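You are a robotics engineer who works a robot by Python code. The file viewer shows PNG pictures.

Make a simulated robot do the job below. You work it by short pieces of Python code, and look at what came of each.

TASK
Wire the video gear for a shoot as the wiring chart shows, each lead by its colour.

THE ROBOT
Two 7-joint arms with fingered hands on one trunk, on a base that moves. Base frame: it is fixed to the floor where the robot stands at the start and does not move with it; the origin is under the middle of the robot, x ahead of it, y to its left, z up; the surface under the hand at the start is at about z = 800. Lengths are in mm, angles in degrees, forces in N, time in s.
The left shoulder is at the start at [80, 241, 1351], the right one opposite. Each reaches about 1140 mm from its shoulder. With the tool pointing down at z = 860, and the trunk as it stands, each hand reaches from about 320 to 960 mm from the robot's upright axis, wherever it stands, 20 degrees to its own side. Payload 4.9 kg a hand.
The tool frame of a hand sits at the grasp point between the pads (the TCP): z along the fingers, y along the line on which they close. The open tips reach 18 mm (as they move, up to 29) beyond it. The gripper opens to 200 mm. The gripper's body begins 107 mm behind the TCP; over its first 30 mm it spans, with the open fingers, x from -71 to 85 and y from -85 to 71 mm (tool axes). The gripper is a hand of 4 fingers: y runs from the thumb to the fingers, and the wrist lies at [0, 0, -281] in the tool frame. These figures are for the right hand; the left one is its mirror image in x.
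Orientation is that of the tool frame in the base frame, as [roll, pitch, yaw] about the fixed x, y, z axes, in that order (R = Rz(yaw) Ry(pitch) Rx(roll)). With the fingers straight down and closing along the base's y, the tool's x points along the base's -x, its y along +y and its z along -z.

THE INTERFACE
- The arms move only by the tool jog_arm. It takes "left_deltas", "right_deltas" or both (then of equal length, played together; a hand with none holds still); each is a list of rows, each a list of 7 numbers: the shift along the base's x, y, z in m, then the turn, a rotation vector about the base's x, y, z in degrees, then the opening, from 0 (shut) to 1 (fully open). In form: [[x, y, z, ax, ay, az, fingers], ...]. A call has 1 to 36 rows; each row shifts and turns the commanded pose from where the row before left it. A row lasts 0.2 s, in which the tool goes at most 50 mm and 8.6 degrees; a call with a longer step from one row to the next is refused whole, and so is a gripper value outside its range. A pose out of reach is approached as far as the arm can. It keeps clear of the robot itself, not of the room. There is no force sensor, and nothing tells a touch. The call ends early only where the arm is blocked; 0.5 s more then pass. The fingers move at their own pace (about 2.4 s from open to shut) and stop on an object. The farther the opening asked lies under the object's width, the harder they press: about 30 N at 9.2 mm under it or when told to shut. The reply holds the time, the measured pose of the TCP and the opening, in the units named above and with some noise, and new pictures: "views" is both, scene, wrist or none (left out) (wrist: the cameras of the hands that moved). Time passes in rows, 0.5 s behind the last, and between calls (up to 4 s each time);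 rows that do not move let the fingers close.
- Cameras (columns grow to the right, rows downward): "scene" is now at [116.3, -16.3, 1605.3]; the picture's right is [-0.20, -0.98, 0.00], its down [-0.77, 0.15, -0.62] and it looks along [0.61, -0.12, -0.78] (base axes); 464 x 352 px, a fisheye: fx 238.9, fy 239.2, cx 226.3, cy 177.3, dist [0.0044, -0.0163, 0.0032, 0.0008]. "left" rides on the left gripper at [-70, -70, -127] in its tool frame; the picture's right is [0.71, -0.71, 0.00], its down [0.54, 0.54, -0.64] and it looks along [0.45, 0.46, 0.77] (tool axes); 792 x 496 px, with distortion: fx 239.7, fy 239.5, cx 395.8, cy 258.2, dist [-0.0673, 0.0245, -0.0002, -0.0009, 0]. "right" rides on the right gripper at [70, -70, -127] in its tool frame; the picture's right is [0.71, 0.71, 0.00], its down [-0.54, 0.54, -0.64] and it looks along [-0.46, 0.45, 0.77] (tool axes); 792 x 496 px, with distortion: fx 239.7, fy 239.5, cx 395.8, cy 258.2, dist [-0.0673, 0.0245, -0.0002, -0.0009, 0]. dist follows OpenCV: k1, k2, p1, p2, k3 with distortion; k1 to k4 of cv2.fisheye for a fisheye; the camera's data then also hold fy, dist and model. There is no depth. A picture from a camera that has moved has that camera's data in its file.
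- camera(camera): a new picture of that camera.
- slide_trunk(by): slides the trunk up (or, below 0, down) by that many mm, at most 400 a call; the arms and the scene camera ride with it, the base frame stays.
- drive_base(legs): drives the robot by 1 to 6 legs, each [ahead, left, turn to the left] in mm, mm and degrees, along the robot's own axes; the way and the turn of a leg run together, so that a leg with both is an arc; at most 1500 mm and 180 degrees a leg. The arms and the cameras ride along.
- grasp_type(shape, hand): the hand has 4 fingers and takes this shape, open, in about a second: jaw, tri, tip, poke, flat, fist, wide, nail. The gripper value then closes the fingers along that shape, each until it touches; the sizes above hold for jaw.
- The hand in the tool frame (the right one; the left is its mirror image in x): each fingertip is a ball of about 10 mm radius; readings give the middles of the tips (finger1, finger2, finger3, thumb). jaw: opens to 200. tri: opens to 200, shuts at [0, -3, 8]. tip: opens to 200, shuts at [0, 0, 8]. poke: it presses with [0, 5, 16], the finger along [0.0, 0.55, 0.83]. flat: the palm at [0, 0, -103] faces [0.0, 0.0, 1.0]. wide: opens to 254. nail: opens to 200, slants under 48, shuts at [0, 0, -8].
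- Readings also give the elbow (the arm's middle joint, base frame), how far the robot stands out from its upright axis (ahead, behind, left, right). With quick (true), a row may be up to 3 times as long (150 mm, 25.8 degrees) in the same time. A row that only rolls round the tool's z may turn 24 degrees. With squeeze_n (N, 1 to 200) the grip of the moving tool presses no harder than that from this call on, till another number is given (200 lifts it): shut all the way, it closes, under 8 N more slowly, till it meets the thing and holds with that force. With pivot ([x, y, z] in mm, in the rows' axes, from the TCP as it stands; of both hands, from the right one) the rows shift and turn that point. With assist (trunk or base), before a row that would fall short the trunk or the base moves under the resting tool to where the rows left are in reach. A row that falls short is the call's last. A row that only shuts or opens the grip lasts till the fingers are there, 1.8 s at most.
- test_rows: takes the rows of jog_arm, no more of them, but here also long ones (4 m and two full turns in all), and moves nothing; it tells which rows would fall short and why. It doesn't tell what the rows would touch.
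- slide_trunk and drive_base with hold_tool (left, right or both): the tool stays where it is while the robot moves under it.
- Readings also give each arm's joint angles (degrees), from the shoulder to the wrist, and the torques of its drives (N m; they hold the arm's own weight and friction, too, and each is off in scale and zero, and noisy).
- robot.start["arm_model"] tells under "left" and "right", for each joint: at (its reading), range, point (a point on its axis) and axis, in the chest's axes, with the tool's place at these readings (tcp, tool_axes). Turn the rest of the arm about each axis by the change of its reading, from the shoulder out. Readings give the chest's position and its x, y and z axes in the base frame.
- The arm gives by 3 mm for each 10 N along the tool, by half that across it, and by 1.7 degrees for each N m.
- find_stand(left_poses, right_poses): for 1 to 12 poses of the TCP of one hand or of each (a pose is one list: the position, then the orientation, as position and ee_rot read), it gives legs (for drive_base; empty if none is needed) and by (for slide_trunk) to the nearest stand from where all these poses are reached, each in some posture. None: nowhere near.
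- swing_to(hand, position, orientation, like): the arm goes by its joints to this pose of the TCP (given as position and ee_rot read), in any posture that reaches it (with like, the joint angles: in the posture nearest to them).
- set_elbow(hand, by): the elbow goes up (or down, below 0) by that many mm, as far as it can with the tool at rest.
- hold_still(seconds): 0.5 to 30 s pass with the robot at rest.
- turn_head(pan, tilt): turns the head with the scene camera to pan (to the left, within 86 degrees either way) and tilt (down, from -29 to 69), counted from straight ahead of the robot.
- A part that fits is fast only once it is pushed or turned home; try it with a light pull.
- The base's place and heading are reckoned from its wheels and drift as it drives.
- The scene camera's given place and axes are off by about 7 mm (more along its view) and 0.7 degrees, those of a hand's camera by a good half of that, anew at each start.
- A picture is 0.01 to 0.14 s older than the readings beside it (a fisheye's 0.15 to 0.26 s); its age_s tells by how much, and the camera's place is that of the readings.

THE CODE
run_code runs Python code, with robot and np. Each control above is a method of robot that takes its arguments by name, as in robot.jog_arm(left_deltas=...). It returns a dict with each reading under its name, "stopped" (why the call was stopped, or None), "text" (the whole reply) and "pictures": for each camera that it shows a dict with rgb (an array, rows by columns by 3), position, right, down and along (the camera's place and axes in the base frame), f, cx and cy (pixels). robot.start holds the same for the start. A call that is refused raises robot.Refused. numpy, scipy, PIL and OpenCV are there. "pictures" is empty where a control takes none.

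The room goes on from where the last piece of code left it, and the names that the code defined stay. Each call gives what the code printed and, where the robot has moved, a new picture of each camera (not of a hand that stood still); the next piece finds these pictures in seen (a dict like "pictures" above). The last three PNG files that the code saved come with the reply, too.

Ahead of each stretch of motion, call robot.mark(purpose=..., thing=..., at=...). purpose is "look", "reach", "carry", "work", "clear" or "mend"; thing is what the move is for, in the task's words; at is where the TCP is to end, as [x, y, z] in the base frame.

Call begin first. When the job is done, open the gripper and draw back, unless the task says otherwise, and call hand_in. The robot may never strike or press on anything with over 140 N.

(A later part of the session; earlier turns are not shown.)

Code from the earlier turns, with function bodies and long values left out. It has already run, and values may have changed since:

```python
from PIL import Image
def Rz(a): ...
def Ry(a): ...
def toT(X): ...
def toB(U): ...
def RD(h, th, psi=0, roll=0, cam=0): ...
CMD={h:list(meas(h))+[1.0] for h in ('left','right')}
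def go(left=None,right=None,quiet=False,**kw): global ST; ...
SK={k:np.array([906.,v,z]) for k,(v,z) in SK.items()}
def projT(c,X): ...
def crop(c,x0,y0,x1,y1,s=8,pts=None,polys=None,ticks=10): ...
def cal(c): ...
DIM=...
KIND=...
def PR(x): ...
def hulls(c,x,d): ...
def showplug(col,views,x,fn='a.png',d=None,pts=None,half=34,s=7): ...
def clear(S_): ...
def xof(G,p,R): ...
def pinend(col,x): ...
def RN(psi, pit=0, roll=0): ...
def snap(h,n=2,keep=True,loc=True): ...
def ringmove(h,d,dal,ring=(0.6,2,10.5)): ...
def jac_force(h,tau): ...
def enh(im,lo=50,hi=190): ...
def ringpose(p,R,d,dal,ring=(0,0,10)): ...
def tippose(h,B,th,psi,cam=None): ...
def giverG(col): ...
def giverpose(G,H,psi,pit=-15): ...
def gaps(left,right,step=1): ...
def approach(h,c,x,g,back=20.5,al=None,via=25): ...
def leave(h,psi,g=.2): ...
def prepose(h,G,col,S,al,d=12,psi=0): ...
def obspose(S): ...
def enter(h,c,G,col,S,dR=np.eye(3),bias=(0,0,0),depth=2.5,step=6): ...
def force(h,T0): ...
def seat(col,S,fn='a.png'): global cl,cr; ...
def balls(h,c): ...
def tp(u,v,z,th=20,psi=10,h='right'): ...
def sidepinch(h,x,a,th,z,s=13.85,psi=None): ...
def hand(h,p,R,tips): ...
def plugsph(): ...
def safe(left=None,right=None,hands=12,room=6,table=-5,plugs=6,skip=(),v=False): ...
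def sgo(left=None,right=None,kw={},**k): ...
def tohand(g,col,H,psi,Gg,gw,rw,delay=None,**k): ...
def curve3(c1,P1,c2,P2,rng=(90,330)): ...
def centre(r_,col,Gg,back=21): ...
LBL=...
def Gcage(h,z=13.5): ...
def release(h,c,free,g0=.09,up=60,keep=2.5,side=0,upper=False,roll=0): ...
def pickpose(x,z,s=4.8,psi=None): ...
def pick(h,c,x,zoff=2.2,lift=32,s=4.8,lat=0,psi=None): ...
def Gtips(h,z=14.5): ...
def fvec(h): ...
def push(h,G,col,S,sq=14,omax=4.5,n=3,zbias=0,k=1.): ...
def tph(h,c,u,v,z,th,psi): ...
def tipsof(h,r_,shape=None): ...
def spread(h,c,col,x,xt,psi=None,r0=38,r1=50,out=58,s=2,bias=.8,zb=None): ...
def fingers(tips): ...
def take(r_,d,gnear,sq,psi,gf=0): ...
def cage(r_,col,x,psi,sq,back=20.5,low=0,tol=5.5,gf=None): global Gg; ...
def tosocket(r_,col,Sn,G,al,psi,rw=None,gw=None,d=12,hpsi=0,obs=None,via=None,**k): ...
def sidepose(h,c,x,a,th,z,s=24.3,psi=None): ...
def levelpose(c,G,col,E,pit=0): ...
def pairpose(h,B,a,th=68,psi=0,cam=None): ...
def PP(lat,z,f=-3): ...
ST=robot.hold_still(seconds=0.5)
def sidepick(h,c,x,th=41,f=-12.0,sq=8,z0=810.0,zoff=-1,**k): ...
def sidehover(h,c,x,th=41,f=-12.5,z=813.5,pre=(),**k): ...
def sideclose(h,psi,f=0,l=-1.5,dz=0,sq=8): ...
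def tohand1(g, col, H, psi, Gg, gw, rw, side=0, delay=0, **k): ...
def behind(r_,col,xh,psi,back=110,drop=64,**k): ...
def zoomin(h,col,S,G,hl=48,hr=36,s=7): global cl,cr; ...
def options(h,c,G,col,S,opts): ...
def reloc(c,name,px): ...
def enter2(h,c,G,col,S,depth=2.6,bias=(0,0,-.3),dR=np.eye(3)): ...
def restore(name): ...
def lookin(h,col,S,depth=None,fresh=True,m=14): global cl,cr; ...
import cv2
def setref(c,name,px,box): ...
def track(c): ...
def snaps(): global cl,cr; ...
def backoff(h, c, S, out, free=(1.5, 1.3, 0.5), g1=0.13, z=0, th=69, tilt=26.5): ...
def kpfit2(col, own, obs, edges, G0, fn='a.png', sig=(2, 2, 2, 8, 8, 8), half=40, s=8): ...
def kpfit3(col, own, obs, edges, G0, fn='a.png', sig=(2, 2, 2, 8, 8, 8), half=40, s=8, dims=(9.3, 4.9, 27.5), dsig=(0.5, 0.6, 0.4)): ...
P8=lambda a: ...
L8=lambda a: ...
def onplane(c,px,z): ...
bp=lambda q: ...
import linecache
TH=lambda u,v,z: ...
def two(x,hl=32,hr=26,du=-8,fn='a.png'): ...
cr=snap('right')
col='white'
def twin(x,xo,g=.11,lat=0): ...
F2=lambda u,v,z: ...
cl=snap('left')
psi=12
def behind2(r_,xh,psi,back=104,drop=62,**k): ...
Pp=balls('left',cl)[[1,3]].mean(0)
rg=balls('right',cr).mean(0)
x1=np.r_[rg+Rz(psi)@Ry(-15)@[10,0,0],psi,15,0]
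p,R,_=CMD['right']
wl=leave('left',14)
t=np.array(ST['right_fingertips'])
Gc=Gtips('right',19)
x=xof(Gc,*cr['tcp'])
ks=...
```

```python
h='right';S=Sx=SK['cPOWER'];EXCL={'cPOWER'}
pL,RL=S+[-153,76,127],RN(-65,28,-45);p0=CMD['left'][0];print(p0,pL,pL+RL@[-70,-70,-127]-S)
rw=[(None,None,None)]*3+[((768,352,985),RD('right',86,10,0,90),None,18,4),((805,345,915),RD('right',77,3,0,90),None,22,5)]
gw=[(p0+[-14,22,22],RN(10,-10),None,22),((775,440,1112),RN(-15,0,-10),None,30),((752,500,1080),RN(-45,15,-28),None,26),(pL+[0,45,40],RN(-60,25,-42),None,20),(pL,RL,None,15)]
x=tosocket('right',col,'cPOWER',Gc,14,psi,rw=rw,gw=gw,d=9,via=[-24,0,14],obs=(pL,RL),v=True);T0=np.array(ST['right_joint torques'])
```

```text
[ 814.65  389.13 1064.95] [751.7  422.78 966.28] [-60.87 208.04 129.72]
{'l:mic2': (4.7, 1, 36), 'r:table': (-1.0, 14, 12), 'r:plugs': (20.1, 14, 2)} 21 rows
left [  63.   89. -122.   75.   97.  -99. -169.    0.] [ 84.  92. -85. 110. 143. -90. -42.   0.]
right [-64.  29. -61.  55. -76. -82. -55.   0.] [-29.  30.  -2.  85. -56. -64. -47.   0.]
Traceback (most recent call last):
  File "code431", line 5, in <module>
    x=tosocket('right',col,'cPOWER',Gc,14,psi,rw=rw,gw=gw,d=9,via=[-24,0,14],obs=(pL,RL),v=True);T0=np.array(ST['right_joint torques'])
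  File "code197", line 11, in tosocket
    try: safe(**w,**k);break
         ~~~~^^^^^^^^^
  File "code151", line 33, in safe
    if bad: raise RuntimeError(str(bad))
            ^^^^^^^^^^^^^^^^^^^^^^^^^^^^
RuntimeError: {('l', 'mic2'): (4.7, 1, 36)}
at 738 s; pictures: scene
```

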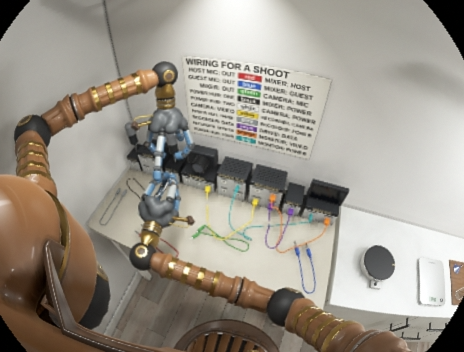

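```python
RL=RN(-61,28,-45)
gw=[(p0+[-26,-2,22],RN(3,-9),None,18),((770,435,1112),RN(-20,0,-10),None,30),((752,500,1080),RN(-45,15,-28),None,26),(pL+[0,45,40],RN(-57,25,-42),None,20),(pL,RL,None,15)]
x=tosocket('right',col,'cPOWER',Gc,14.5,psi,rw=rw,gw=gw,d=9,via=[-24,0,14],obs=(pL,RL),v=True);T0=np.array(ST['right_joint torques']);print(ST['left_elbow'],toT(np.array(ST['left_elbow'])))
```

```text
{'r:table': (-0.2, 20, 12), 'r:plugs': (20.0, 14, 2)} 21 rows
left [  65.   89. -122.   76.   96.  -99. -167.    0.] [ 84.  92. -85. 111. 144. -90. -43.   0.]
right [-64.  28. -61.  56. -75. -82. -55.   0.] [-29.  30.  -1.  85. -56. -64. -48.   0.]
left pos [750.66 422.92 967.3 ] err [-1.04  0.15  1.02] rot [ 0.22  0.02 -0.05] gap 38.9 q [  72.7   70.9  -92.3   78.   117.3 -107.9 -150.6] el [ 463.84  605.2  1203.6 ]
right pos [856.13 346.19 851.9 ] err [0.73 1.36 2.09] rot [-0.13 -0.11 -0.27] gap 0.0 q [-40.5  37.2 -50.7  56.2 -48.7 -79.2 -40.1] el [ 496.55  -50.   1011.  ]
left off [-1.28  0.41  0.58] [ 0.23  0.02 -0.02] 2 sockets
right off [1.84 0.79 0.22] [-0.07 -0.12 -0.26] 6 sockets
plug [875.63 347.48 845.21  -0.28 -14.38  -0.07] pin-socket [-7.13  0.59  0.31]
[[12.1, 1.9, 9.4], [-0.4, 13.9, 10.1], [-14.7, -2.4, 10.0], [0.1, -11.0, 9.4]] [0.35, 43.83, 5.87, 13.0, -2.75, 0.17, -0.38]
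[708.8, 281.1, 1203.6] [ 463.84  605.2  1203.6 ]
at 743 s; pictures: scene, right, left, a.png
```

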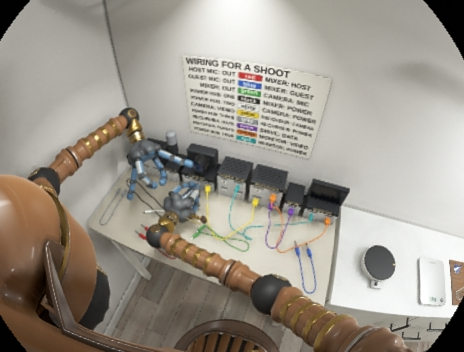

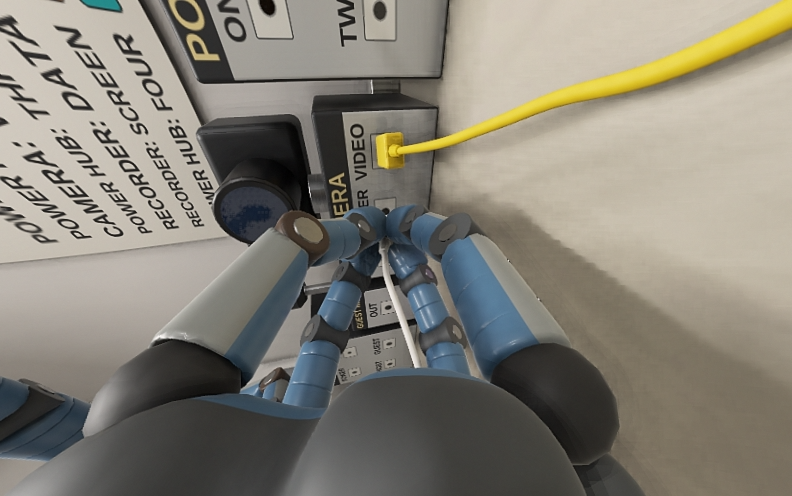

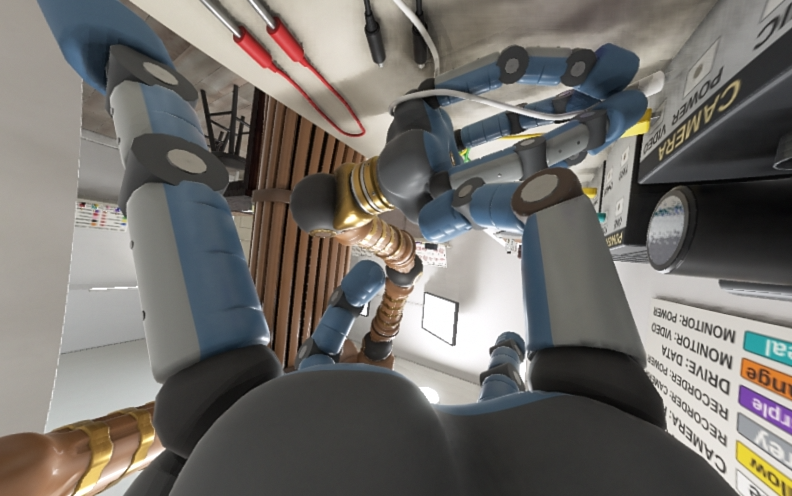

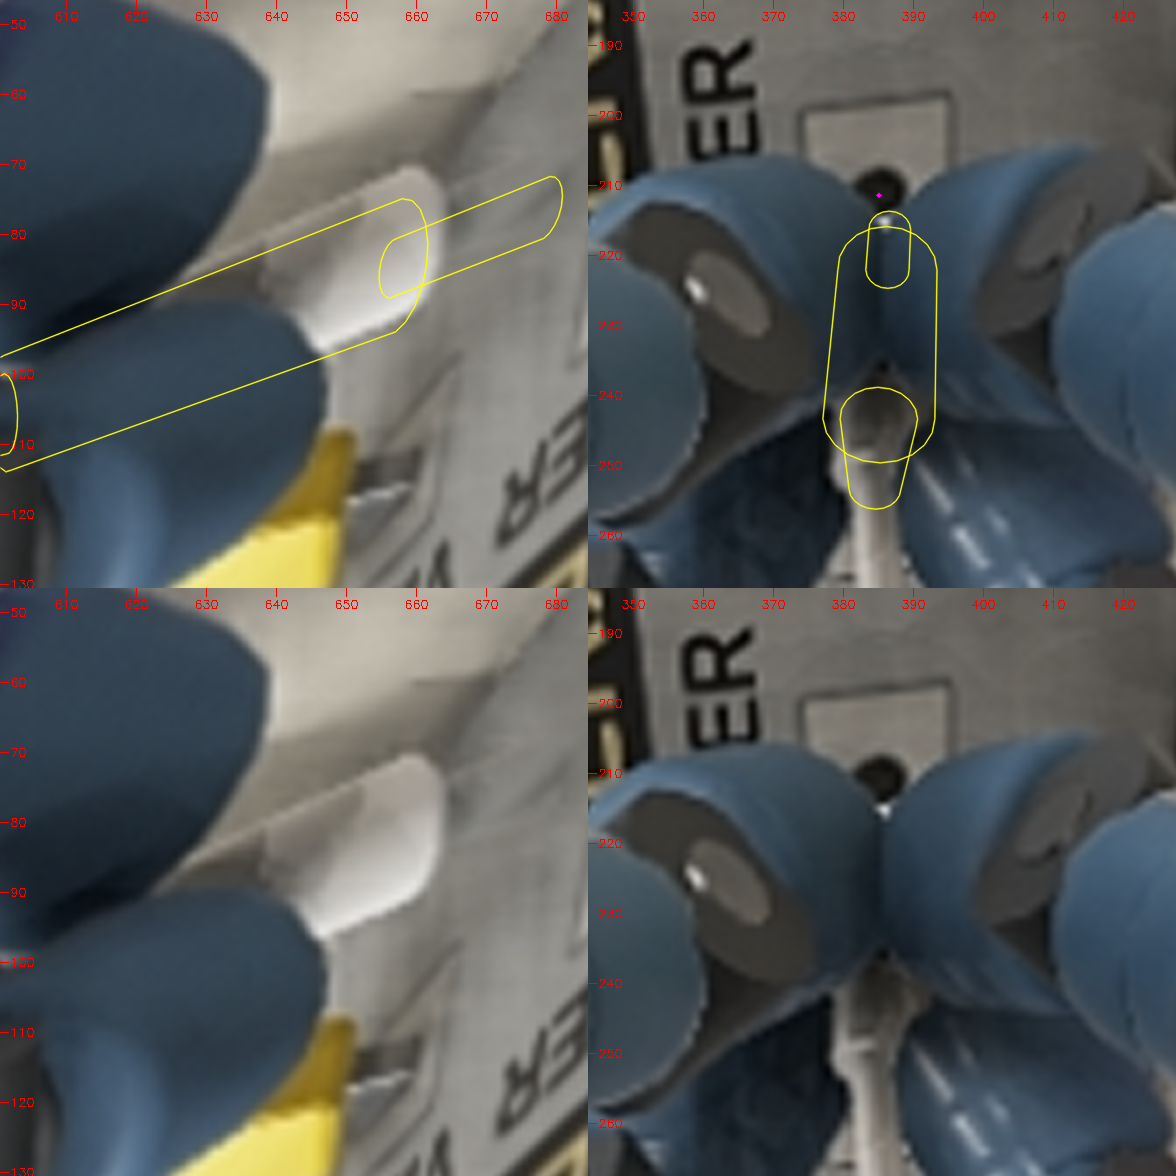

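```python
cl=snap('left',6);cr=snap('right',4);print(cl['ob'],projT(cal(cl),np.array([S])),cr['ob'],projT(cal(cr),np.array([S])))
a=crop(cal(cl),630,35,730,105,12,ticks=5);Image.fromarray(np.vstack([enh(a,70,190)])).save('a.png')
Image.fromarray(enh(crop(cal(cr),368,195,404,260,16,ticks=5),10,220)).save('b.png')
```

```text
left off [-1.26  0.35  0.56] [ 0.23  0.03 -0.02] 2 sockets
right off [1.85 0.79 0.22] [-0.07 -0.13 -0.26] 6 sockets
[('ONE', array([618.34, 206.43])), ('TWO', array([624.18, 156.37]))] [[697.15  71.5 ]] [('mHOST', array([389.41, 363.59])), ('mGUEST', array([388.85, 343.34])), ('mPOWER', array([354.1 , 371.86])), ('mOUT', array([349.06, 352.25])), ('gmic', array([387.82, 307.09])), ('TWO', array([379.44,  10.38]))] [[385.06 211.41]]
at 743 s; pictures: a.png, b.png
```

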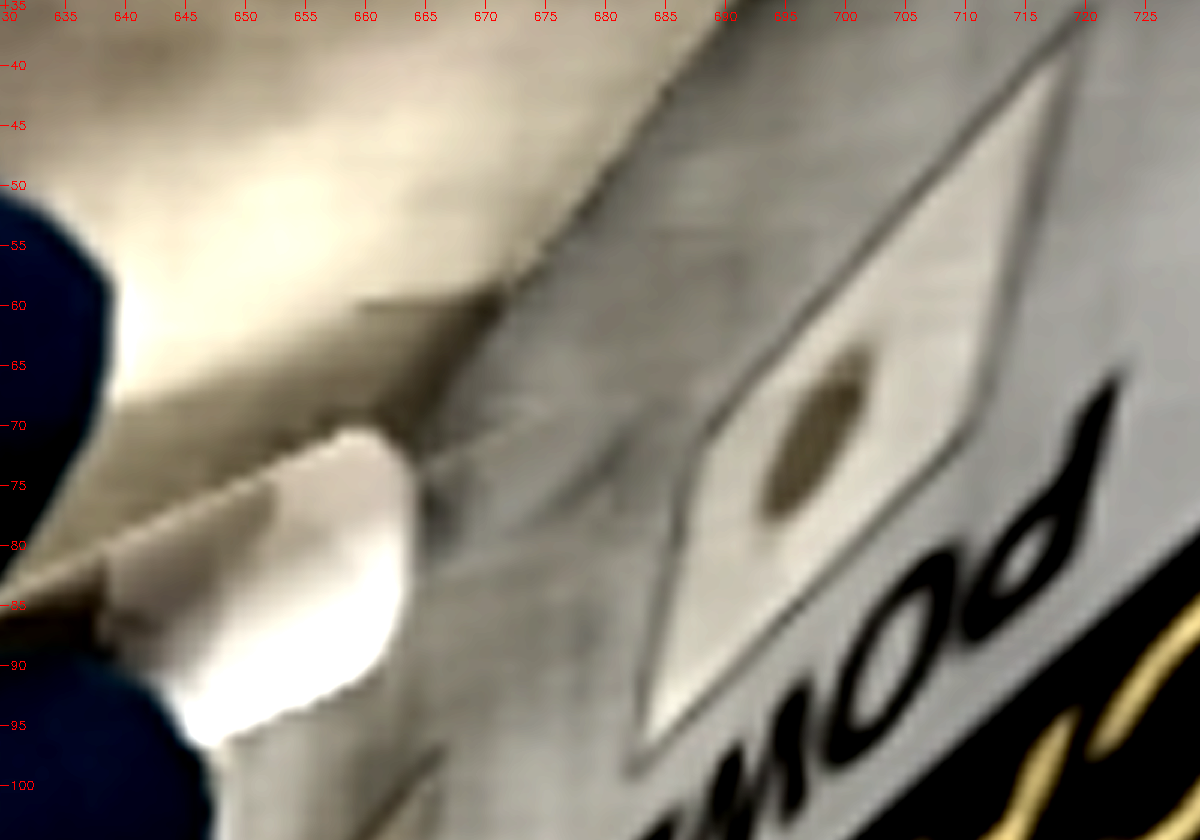

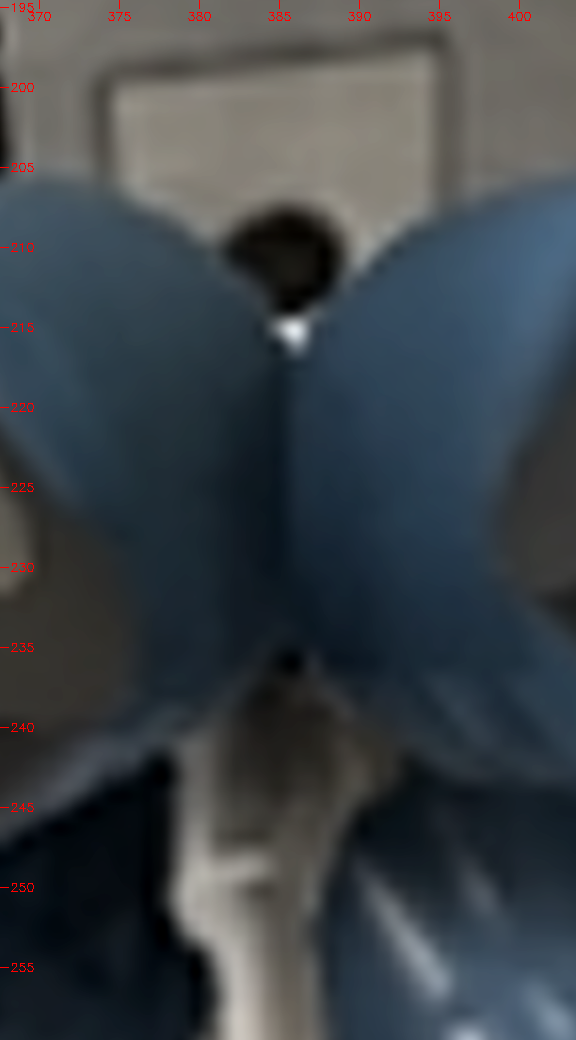

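```python
reloc(cl,'cPOWER',(697.7,70.8));setref(cl,'cPOWER',(697.7,70.8),(700,62,760,120))
obs=[(cl,0,(660.2,80.7),.5),(cl,8.8,(682,72),1.),(cr,-38.7,(382.7,251.3),.5),(cr,-27.7,(384.8,242.7),.8),(cr,0,(385.7,220.3),.8)]
x,G=kpfit2(col,cr,obs,[(cl,(0,0),(645,87),.4),(cl,(0,0),(672,75.7),.5)],Gc,sig=(2,1.5,1.5,5,5,.01),half=38,s=9)
print(G[0],G[1][:,0]);options(h,cr,G,col,S,[(0,0,0),(0,0,-1),(0,0,-2)])
```

```text
off [-1.17 -0.43  0.49]
res [-0.   0.5  0.3 -0.9  0.4  0.7 -0.4 -1.   2.7  1.4  1.   0.4] 
plug [876.93 347.56 844.49   0.66 -17.71  -0.08] pin-socket [-6.2   1.03 -1.68] +- [0.21 0.61 0.39]
[-1.09  1.78 20.43] [0.03 0.05 1.  ]
(0, 0, 0) table 6.7 30 [880.1  346.62 846.13   0.95 -17.83   0.  ]
(0, 0, -1) table 5.2 30 [879.99 346.62 845.75   0.94 -16.83  -0.01]
(0, 0, -2) table 3.7 30 [879.88 346.62 845.37   0.94 -15.83  -0.03]
at 743 s; pictures: a.png
```

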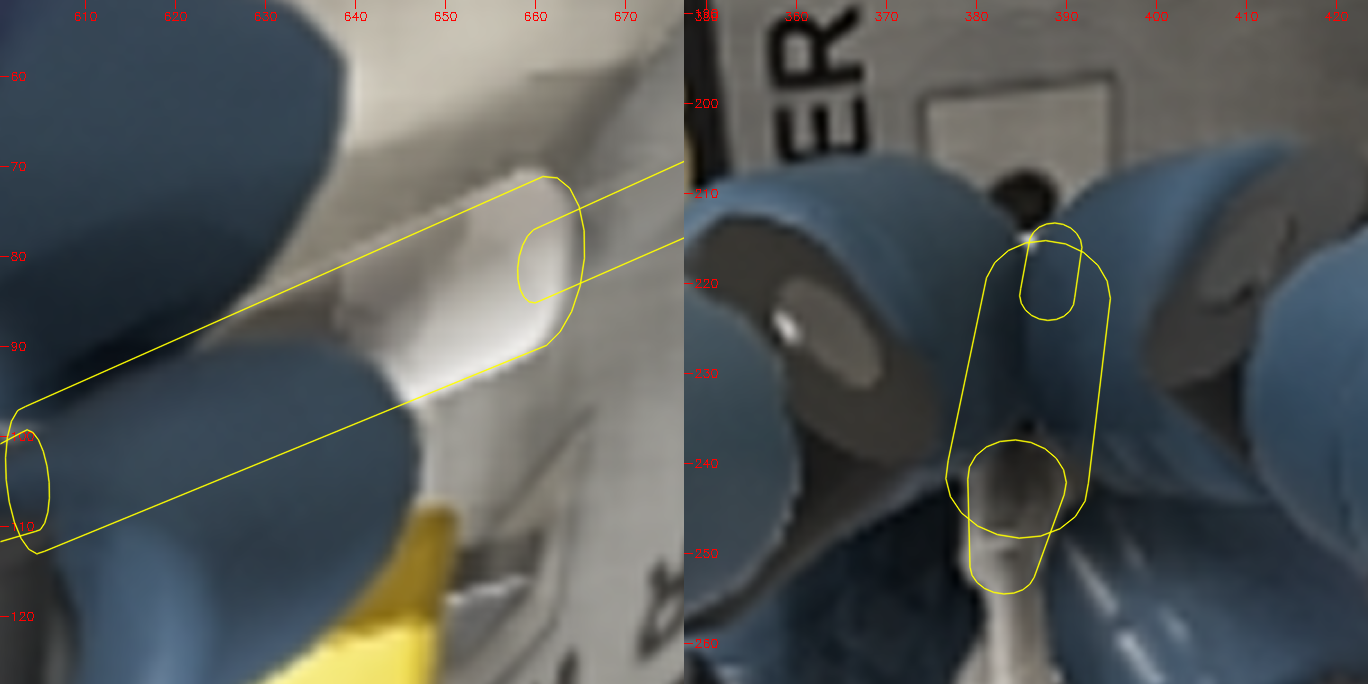

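```python
obs[-1]=(cr,0,(387,220.3),np.array([6,.8]))
x,G=kpfit2(col,cr,obs,[(cl,(0,0),(645,87),.4),(cl,(0,0),(672,75.7),.5)],Gc,sig=(2,1.5,1.5,5,5,.01),half=38,s=9)
print(G[0],G[1][:,0],(balls('right',cr)-x[:3])@PR(x));options(h,cr,G,col,S,[(0,0,0),(0,0,-2),(0,0,-3),(0,0,-4)])
```

```text
res [-0.1  0.2 -0.1 -0.9  0.3  0.7 -0.2 -1.2  0.2  0.5  0.6 -0. ] 
plug [877.09 347.29 844.18  -0.55 -18.42  -0.08] pin-socket [-6.12  0.3  -2.26] +- [0.21 0.66 0.43]
[-0.72  1.77 20.66] [0.05 0.05 1.  ] [[-10.55  -9.03  -9.91]
 [ -9.95   8.29  -9.53]
 [-11.57   6.9   12.04]
 [-11.79  -9.65   7.65]]
(0, 0, 0) table 7.3 30 [880.19 347.08 846.4   -0.26 -18.54   0.  ]
(0, 0, -2) table 4.2 30 [879.96 347.08 845.64  -0.26 -16.54   0.01]
(0, 0, -3) table 2.7 30 [879.85 347.08 845.26  -0.26 -15.54   0.02]
(0, 0, -4) table 1.2 30 [879.75 347.08 844.88  -0.26 -14.54   0.02]
at 743 s; pictures: a.png
```

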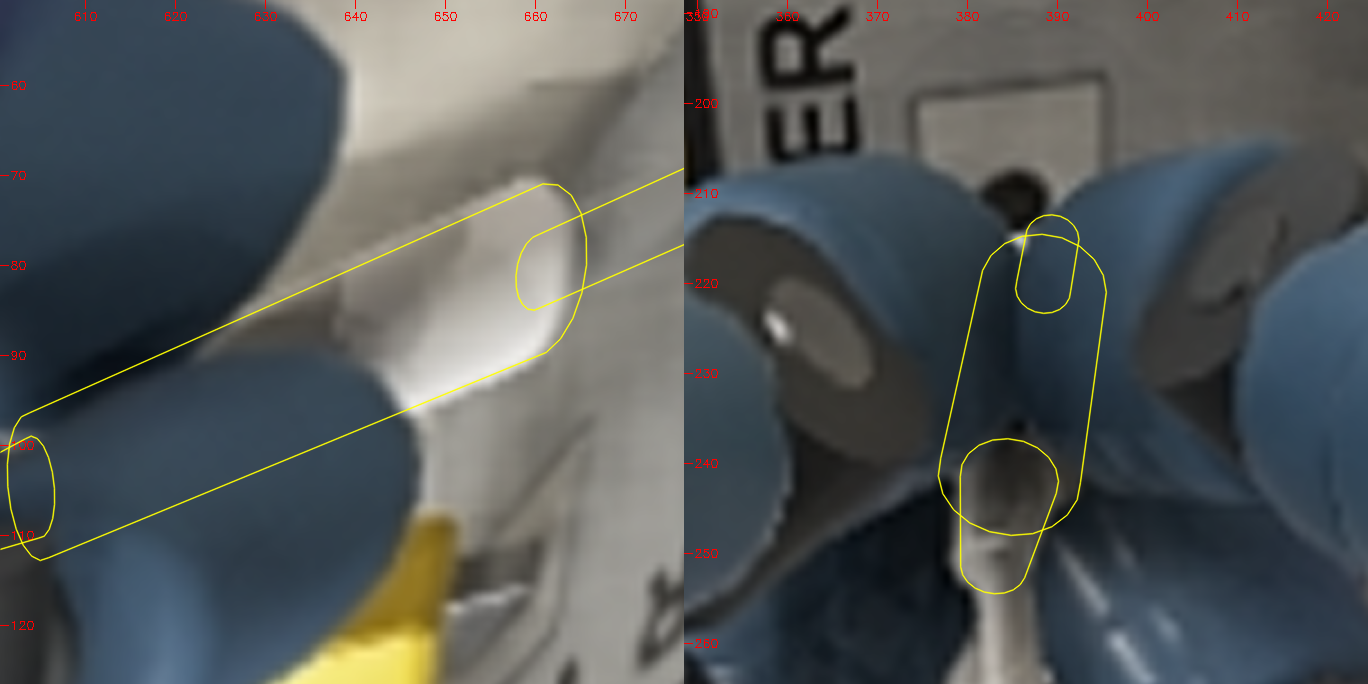

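```python
robot.mark(purpose='work',thing='white plug into '+LBL['cPOWER'],at=toB(CMD[h][0]+[16,0,-4]).tolist())
enter2(h,cr,G,col,S,depth=2.8,bias=(0,0,-.1),dR=Ry(-3.6))
def st(x0=None,**k):
    global x,t
    C=snaps();x=xof(G,*C[h]['tcp']);t=np.array(ST[h+'_fingertips']);rg=balls(h,C[h]).mean(0)-S
    print('pin',(pinend(col,x)-S).round(1),'ring',rg.round(1),'tilt %.1f'%np.degrees(np.arcsin(-C[h]['tcp'][1][2,2])),'F',fvec(h).round(1),'r',np.hypot(t[:,0],t[:,1]).round(1),'table %.1f'%clear(hand(h,*C[h]['tcp'],t))['table'][0])
    two(x if x0 is None else x0,**k)
def two(x,hl=40,hr=26,du=-10,fn='a.png'):
    ims=[]
    for c,hf in ((cl,hl),(cr,hr)) if h=='right' else ((cr,hl),(cl,hr)):
        cc=cal(c);m=projT(cc,S+[du,0,0])[0].astype(int);b=(m[0]-hf,m[1]-int(hf*.75),m[0]+hf,m[1]+int(hf*.75),int(400/hf))
        ims.append(cv2.resize(np.vstack([crop(cc,*b,polys=hulls(cc,x,DIM[KIND[col]])[:3],pts=projT(cc,np.array([S])),ticks=5),enh(crop(cc,*b,ticks=5),*((50,200) if len(ims)==0 else (10,220)))]),(800,1200)))
    Image.fromarray(np.hstack(ims)).save(fn)
st()
```

```text
right off [1.69 0.45 0.55] [ 0.21  0.25 -0.24] 6 sockets
before entry [-1.83 -0.27  0.26]
left off [-1.57  0.09  0.69] [0.25 0.06 0.  ] 2 sockets
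right off [0.48 0.49 1.21] [ 0.21  0.3  -0.2 ] 4 sockets
shift [ 1.74 -0.78] off [-1.91  0.33  1.12]
pin [1.6 0.2 0.1] ring [-30.8  -0.5   9. ] tilt 11.2 F [-2.1  0.9  0.1] r [12.2 13.9 14.9 11. ] table -2.8
at 745 s; pictures: scene, right, a.png
```

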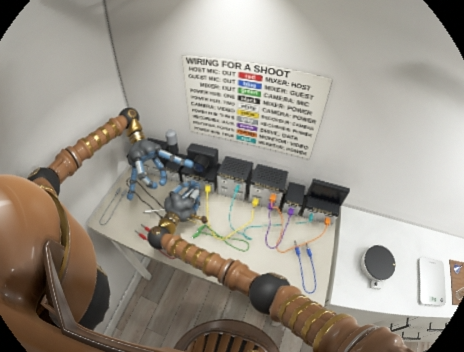

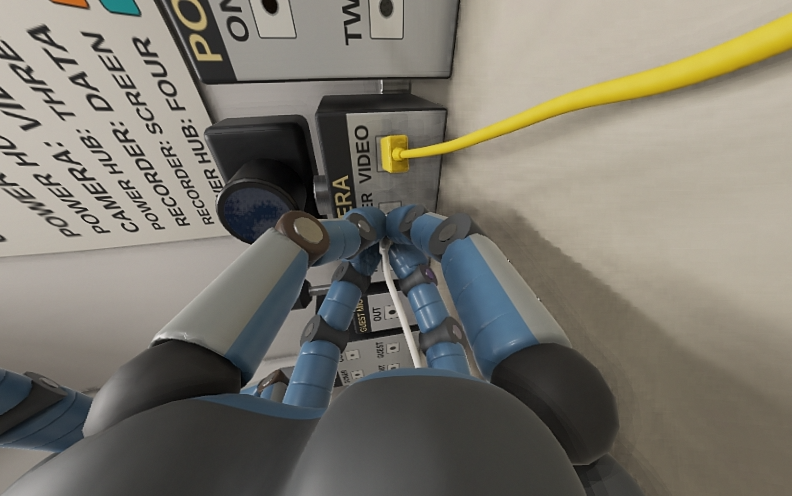

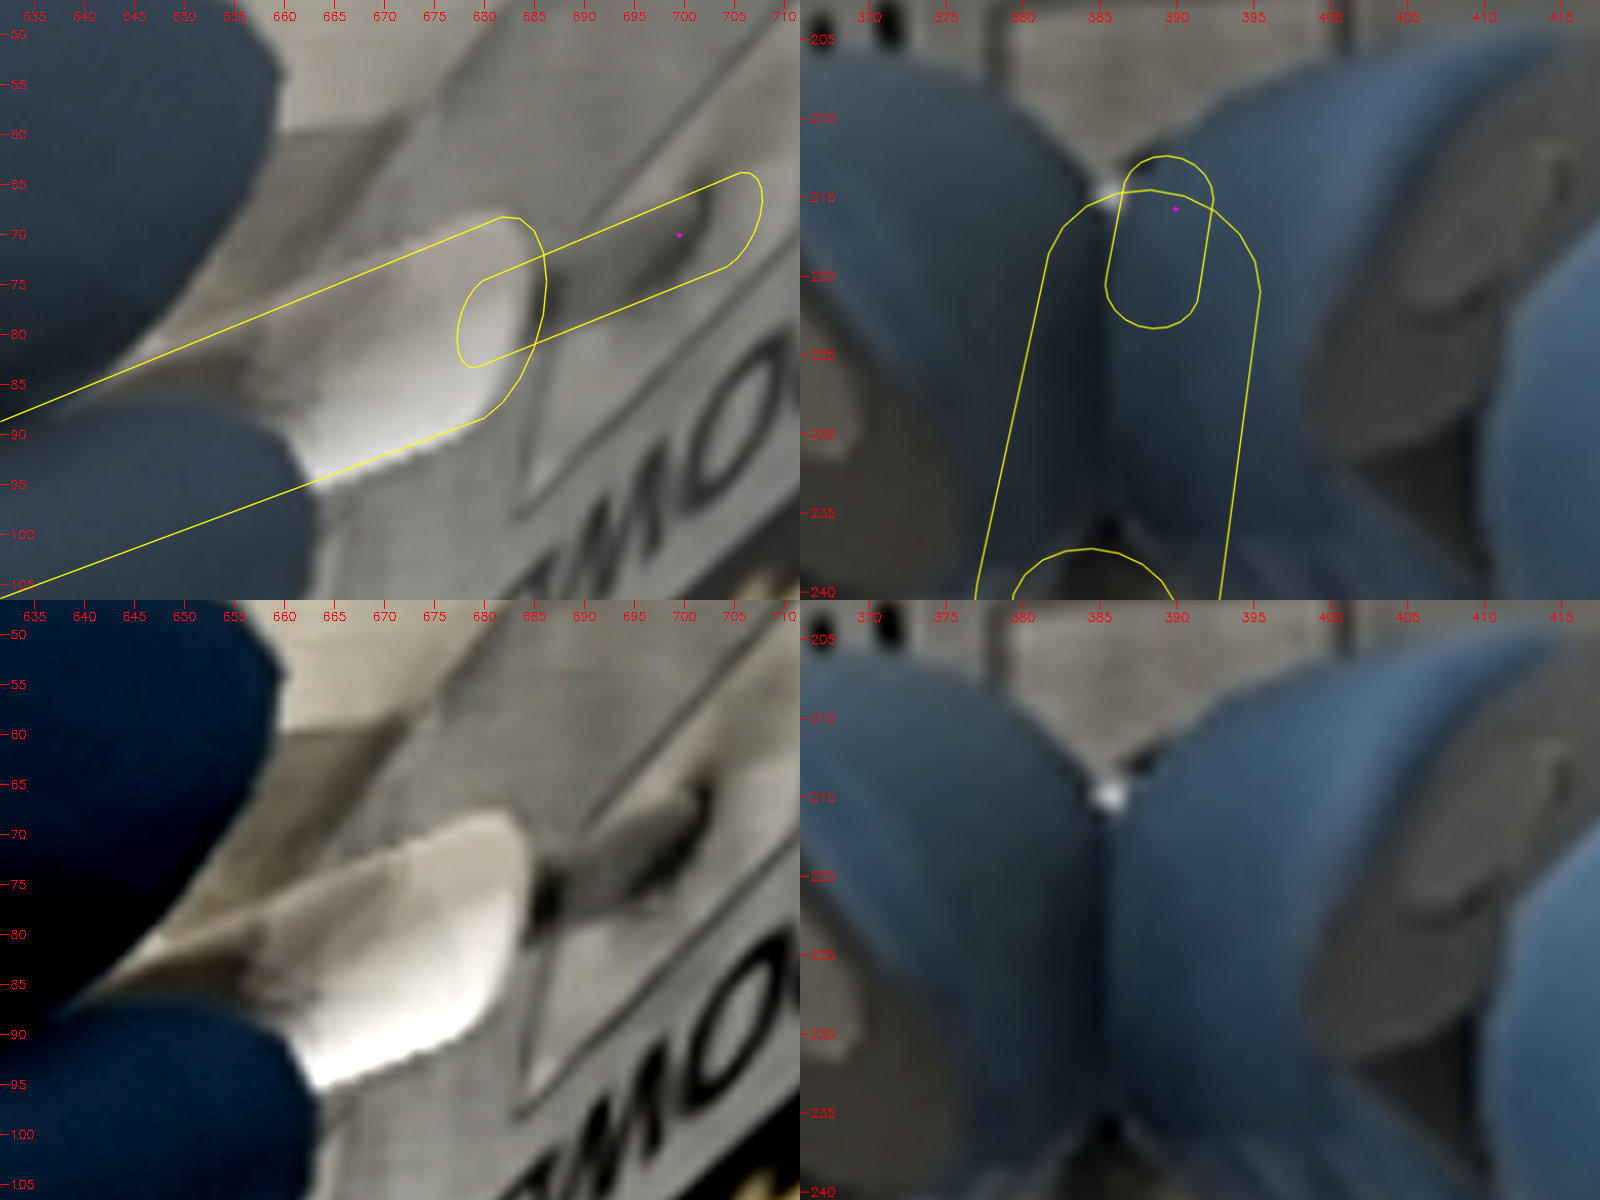

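```python
p,R,_=CMD[h];rg=(0,0,9.7)
w=[(*ringpose(p,R,[1.5,-.4,-1.2],3,rg),None,3,3),(*ringpose(p,R,[2.8,-1,-8.3],12,rg),None,2.5,3)]
sgo(right=w,table=-5,room=0,plugs=-3,kw=dict(quiet=True));st(np.r_[S-[13.85+7,0,0],0,0,0])
```

```text
{'r:table': (-2.4, 0, 12), 'r:cam': (12.5, 3, 36), 'r:plugs': (13.0, 3, 58)} 4 rows
left off [-2.07 -0.17  0.96] [0.25 0.03 0.01] 2 sockets
right off [-1.45  1.45  3.49] [ 0.15 -1.    0.04] 4 sockets
shift [ 3.42 -1.45] off [-2.65  0.99  1.49]
pin [  0.3   0.3 -11.6] ring [-30.6  -0.3   2.7] tilt 21.9 F [-4.   1.3  8.5] r [12.  15.  13.2 10. ] table 2.6
at 746 s; pictures: scene, right, a.png
```

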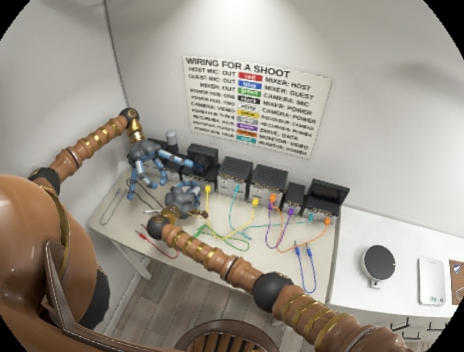

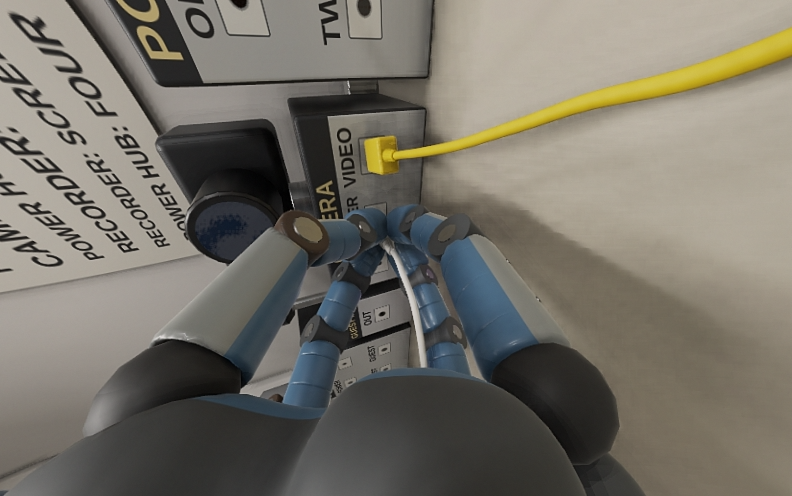

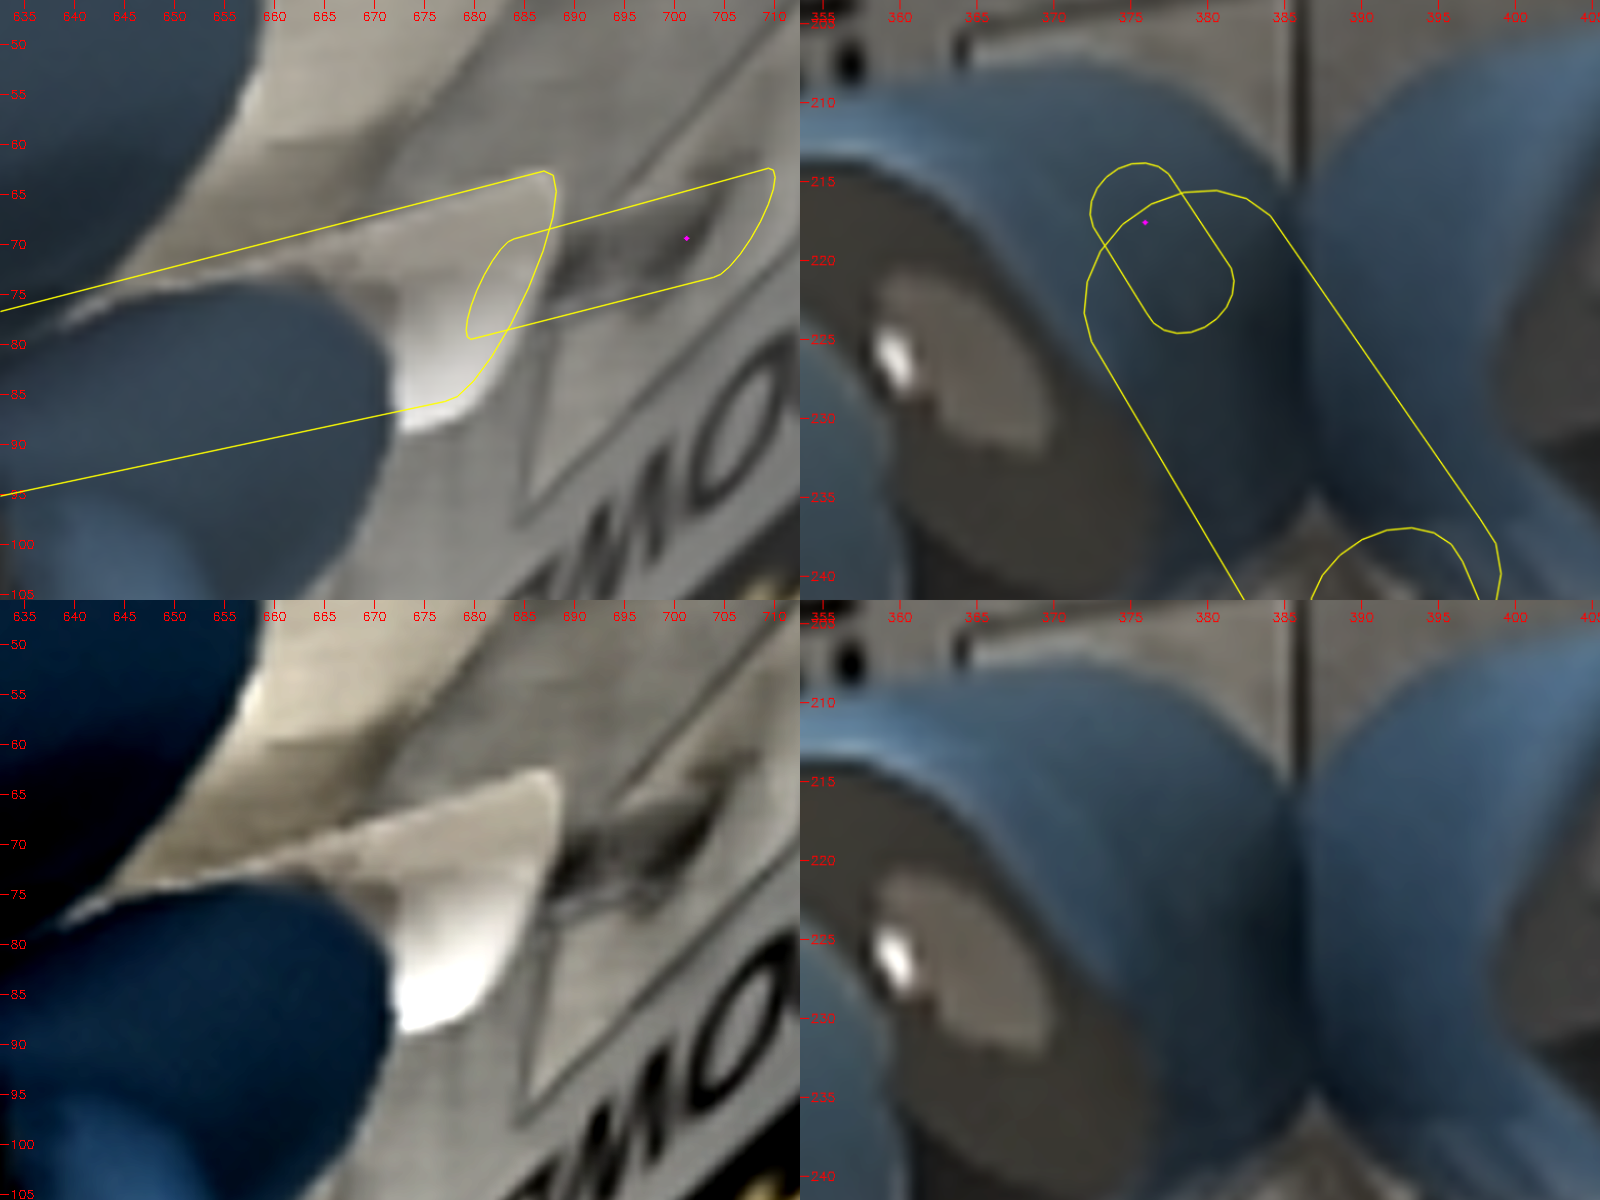

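```python
p,R,_=CMD[h]
go(right=[(p+[2.5,-.6,-1],R,None,1.5),(p+[9,-2,-1.2],R,None,1.8)],quiet=True);st(np.r_[S-[13.85,0,0],0,0,0])
```

```text
left off [-1.91 -0.47  0.95] [ 0.24  0.05 -0.  ] 1 sockets
right off [-3.71  2.8   4.09] [ 0.13 -1.    0.15] 4 sockets
shift [ 3.1  -1.56] off [-2.5   0.87  1.54]
pin [  7.1  -0.3 -12.2] ring [-23.9  -1.    2.1] tilt 21.9 F [-10.3  -0.1   9. ] r [12.  15.  13.2 10. ] table 2.0
at 748 s; pictures: scene, right, a.png
```

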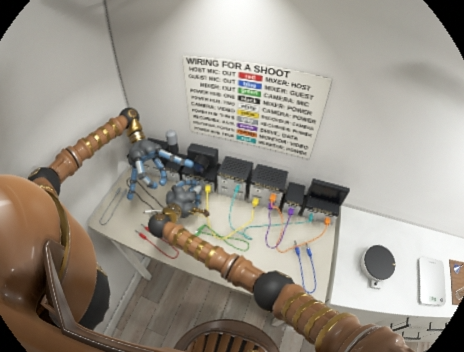

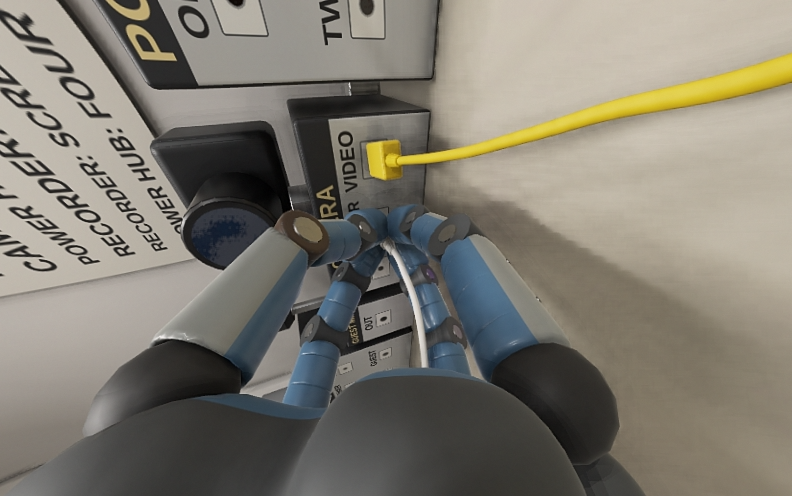

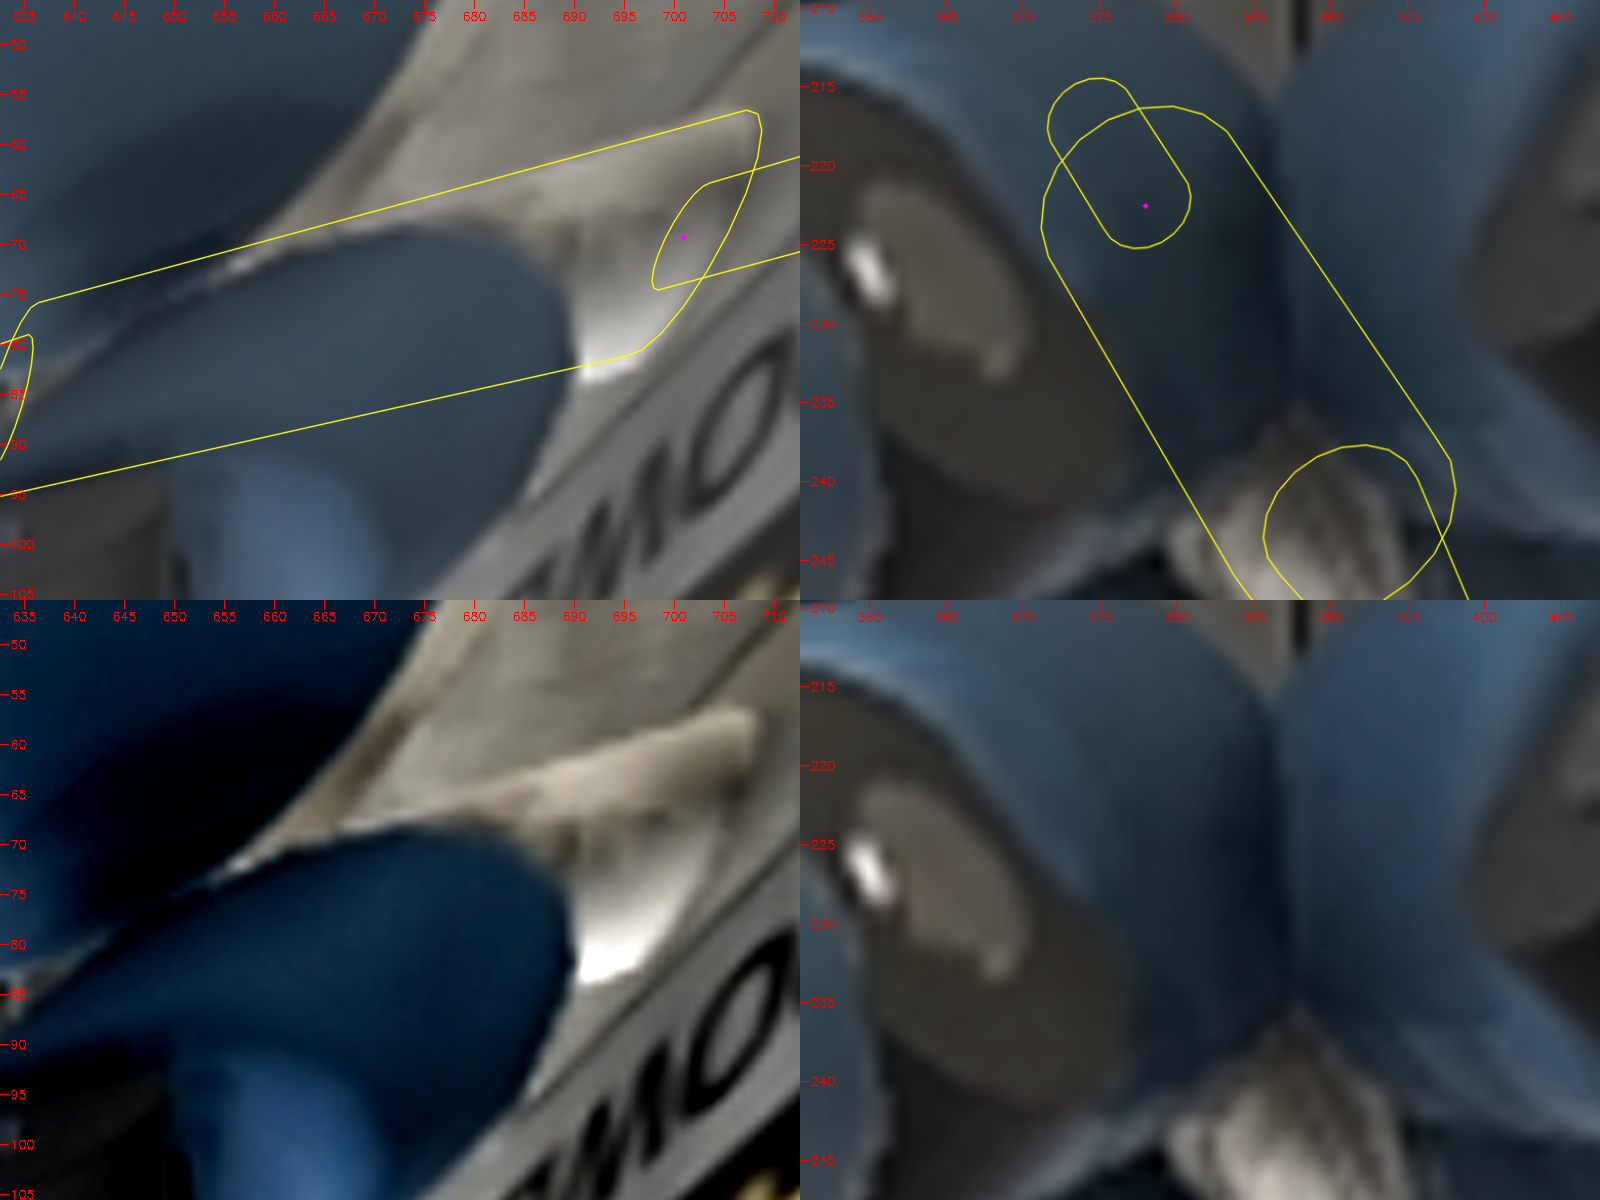

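```python
p,R,_=CMD[h];go(right=[(p+[3.5,-.6,-.5],R,None,1.8)],quiet=True);st(np.r_[S-[13.85,0,0],0,0,0]);c0=cr
pl0=CMD['left'][0]
wl=[(pl0+[-6,45,38],RN(-57,25,-42),None,22),((735,520,1050),RN(-35,12,-22),None,26),((712,530,1020),RN(10),None,26),((700,528,980),RN(60),.11,26)]
w=release(h,cr,(1.5,.6,.6),g0=.09,keep=.8)[:5];p0,R0=w[2][0],w[2][1]
w+=[(*ringpose(p0,R0,[-60,-6,12],8),.2,14,5),(*ringpose(p0,R0,[-105,-40,34],8),.24,20,5),(*ringpose(p0,R0,[-135,-90,90],2),.3,28,5)]
w=[(None,None,None)]*2+w
safe(left=wl,right=w,table=-5,room=0,plugs=-3,hands=6,v=True)
```

```text
left off [-2.33  0.01  0.99] [ 0.22  0.04 -0.01] 1 sockets
right off [-6.53  3.64  4.37] [ 0.13 -0.93  0.28] 4 sockets
shift [ 4.76 -2.49] off [-3.2   1.63  2.02]
pin [  7.7   0.1 -12.4] ring [-23.   -0.8   1.6] tilt 22.0 F [-17.3  -4.4   9.1] r [12.  15.  12.4 10. ] table 1.9
{'r:table': (-1.6, 0, 12), 'r:cam': (1.6, 1, 36), 'r:plugs': (9.7, 0, 59)} 22 rows
left [  73.   70.  -90.   77.   73. -112. -149.    0.] [  94.   71.  -77.  118.  116. -100.   -8.    0.]
right [ -42.   36.  -84.   57.  -44. -108.  -51.    0.] [-15.  40. -40.  98. -23. -74. -47.   0.]
at 748 s; pictures: scene, a.png
```

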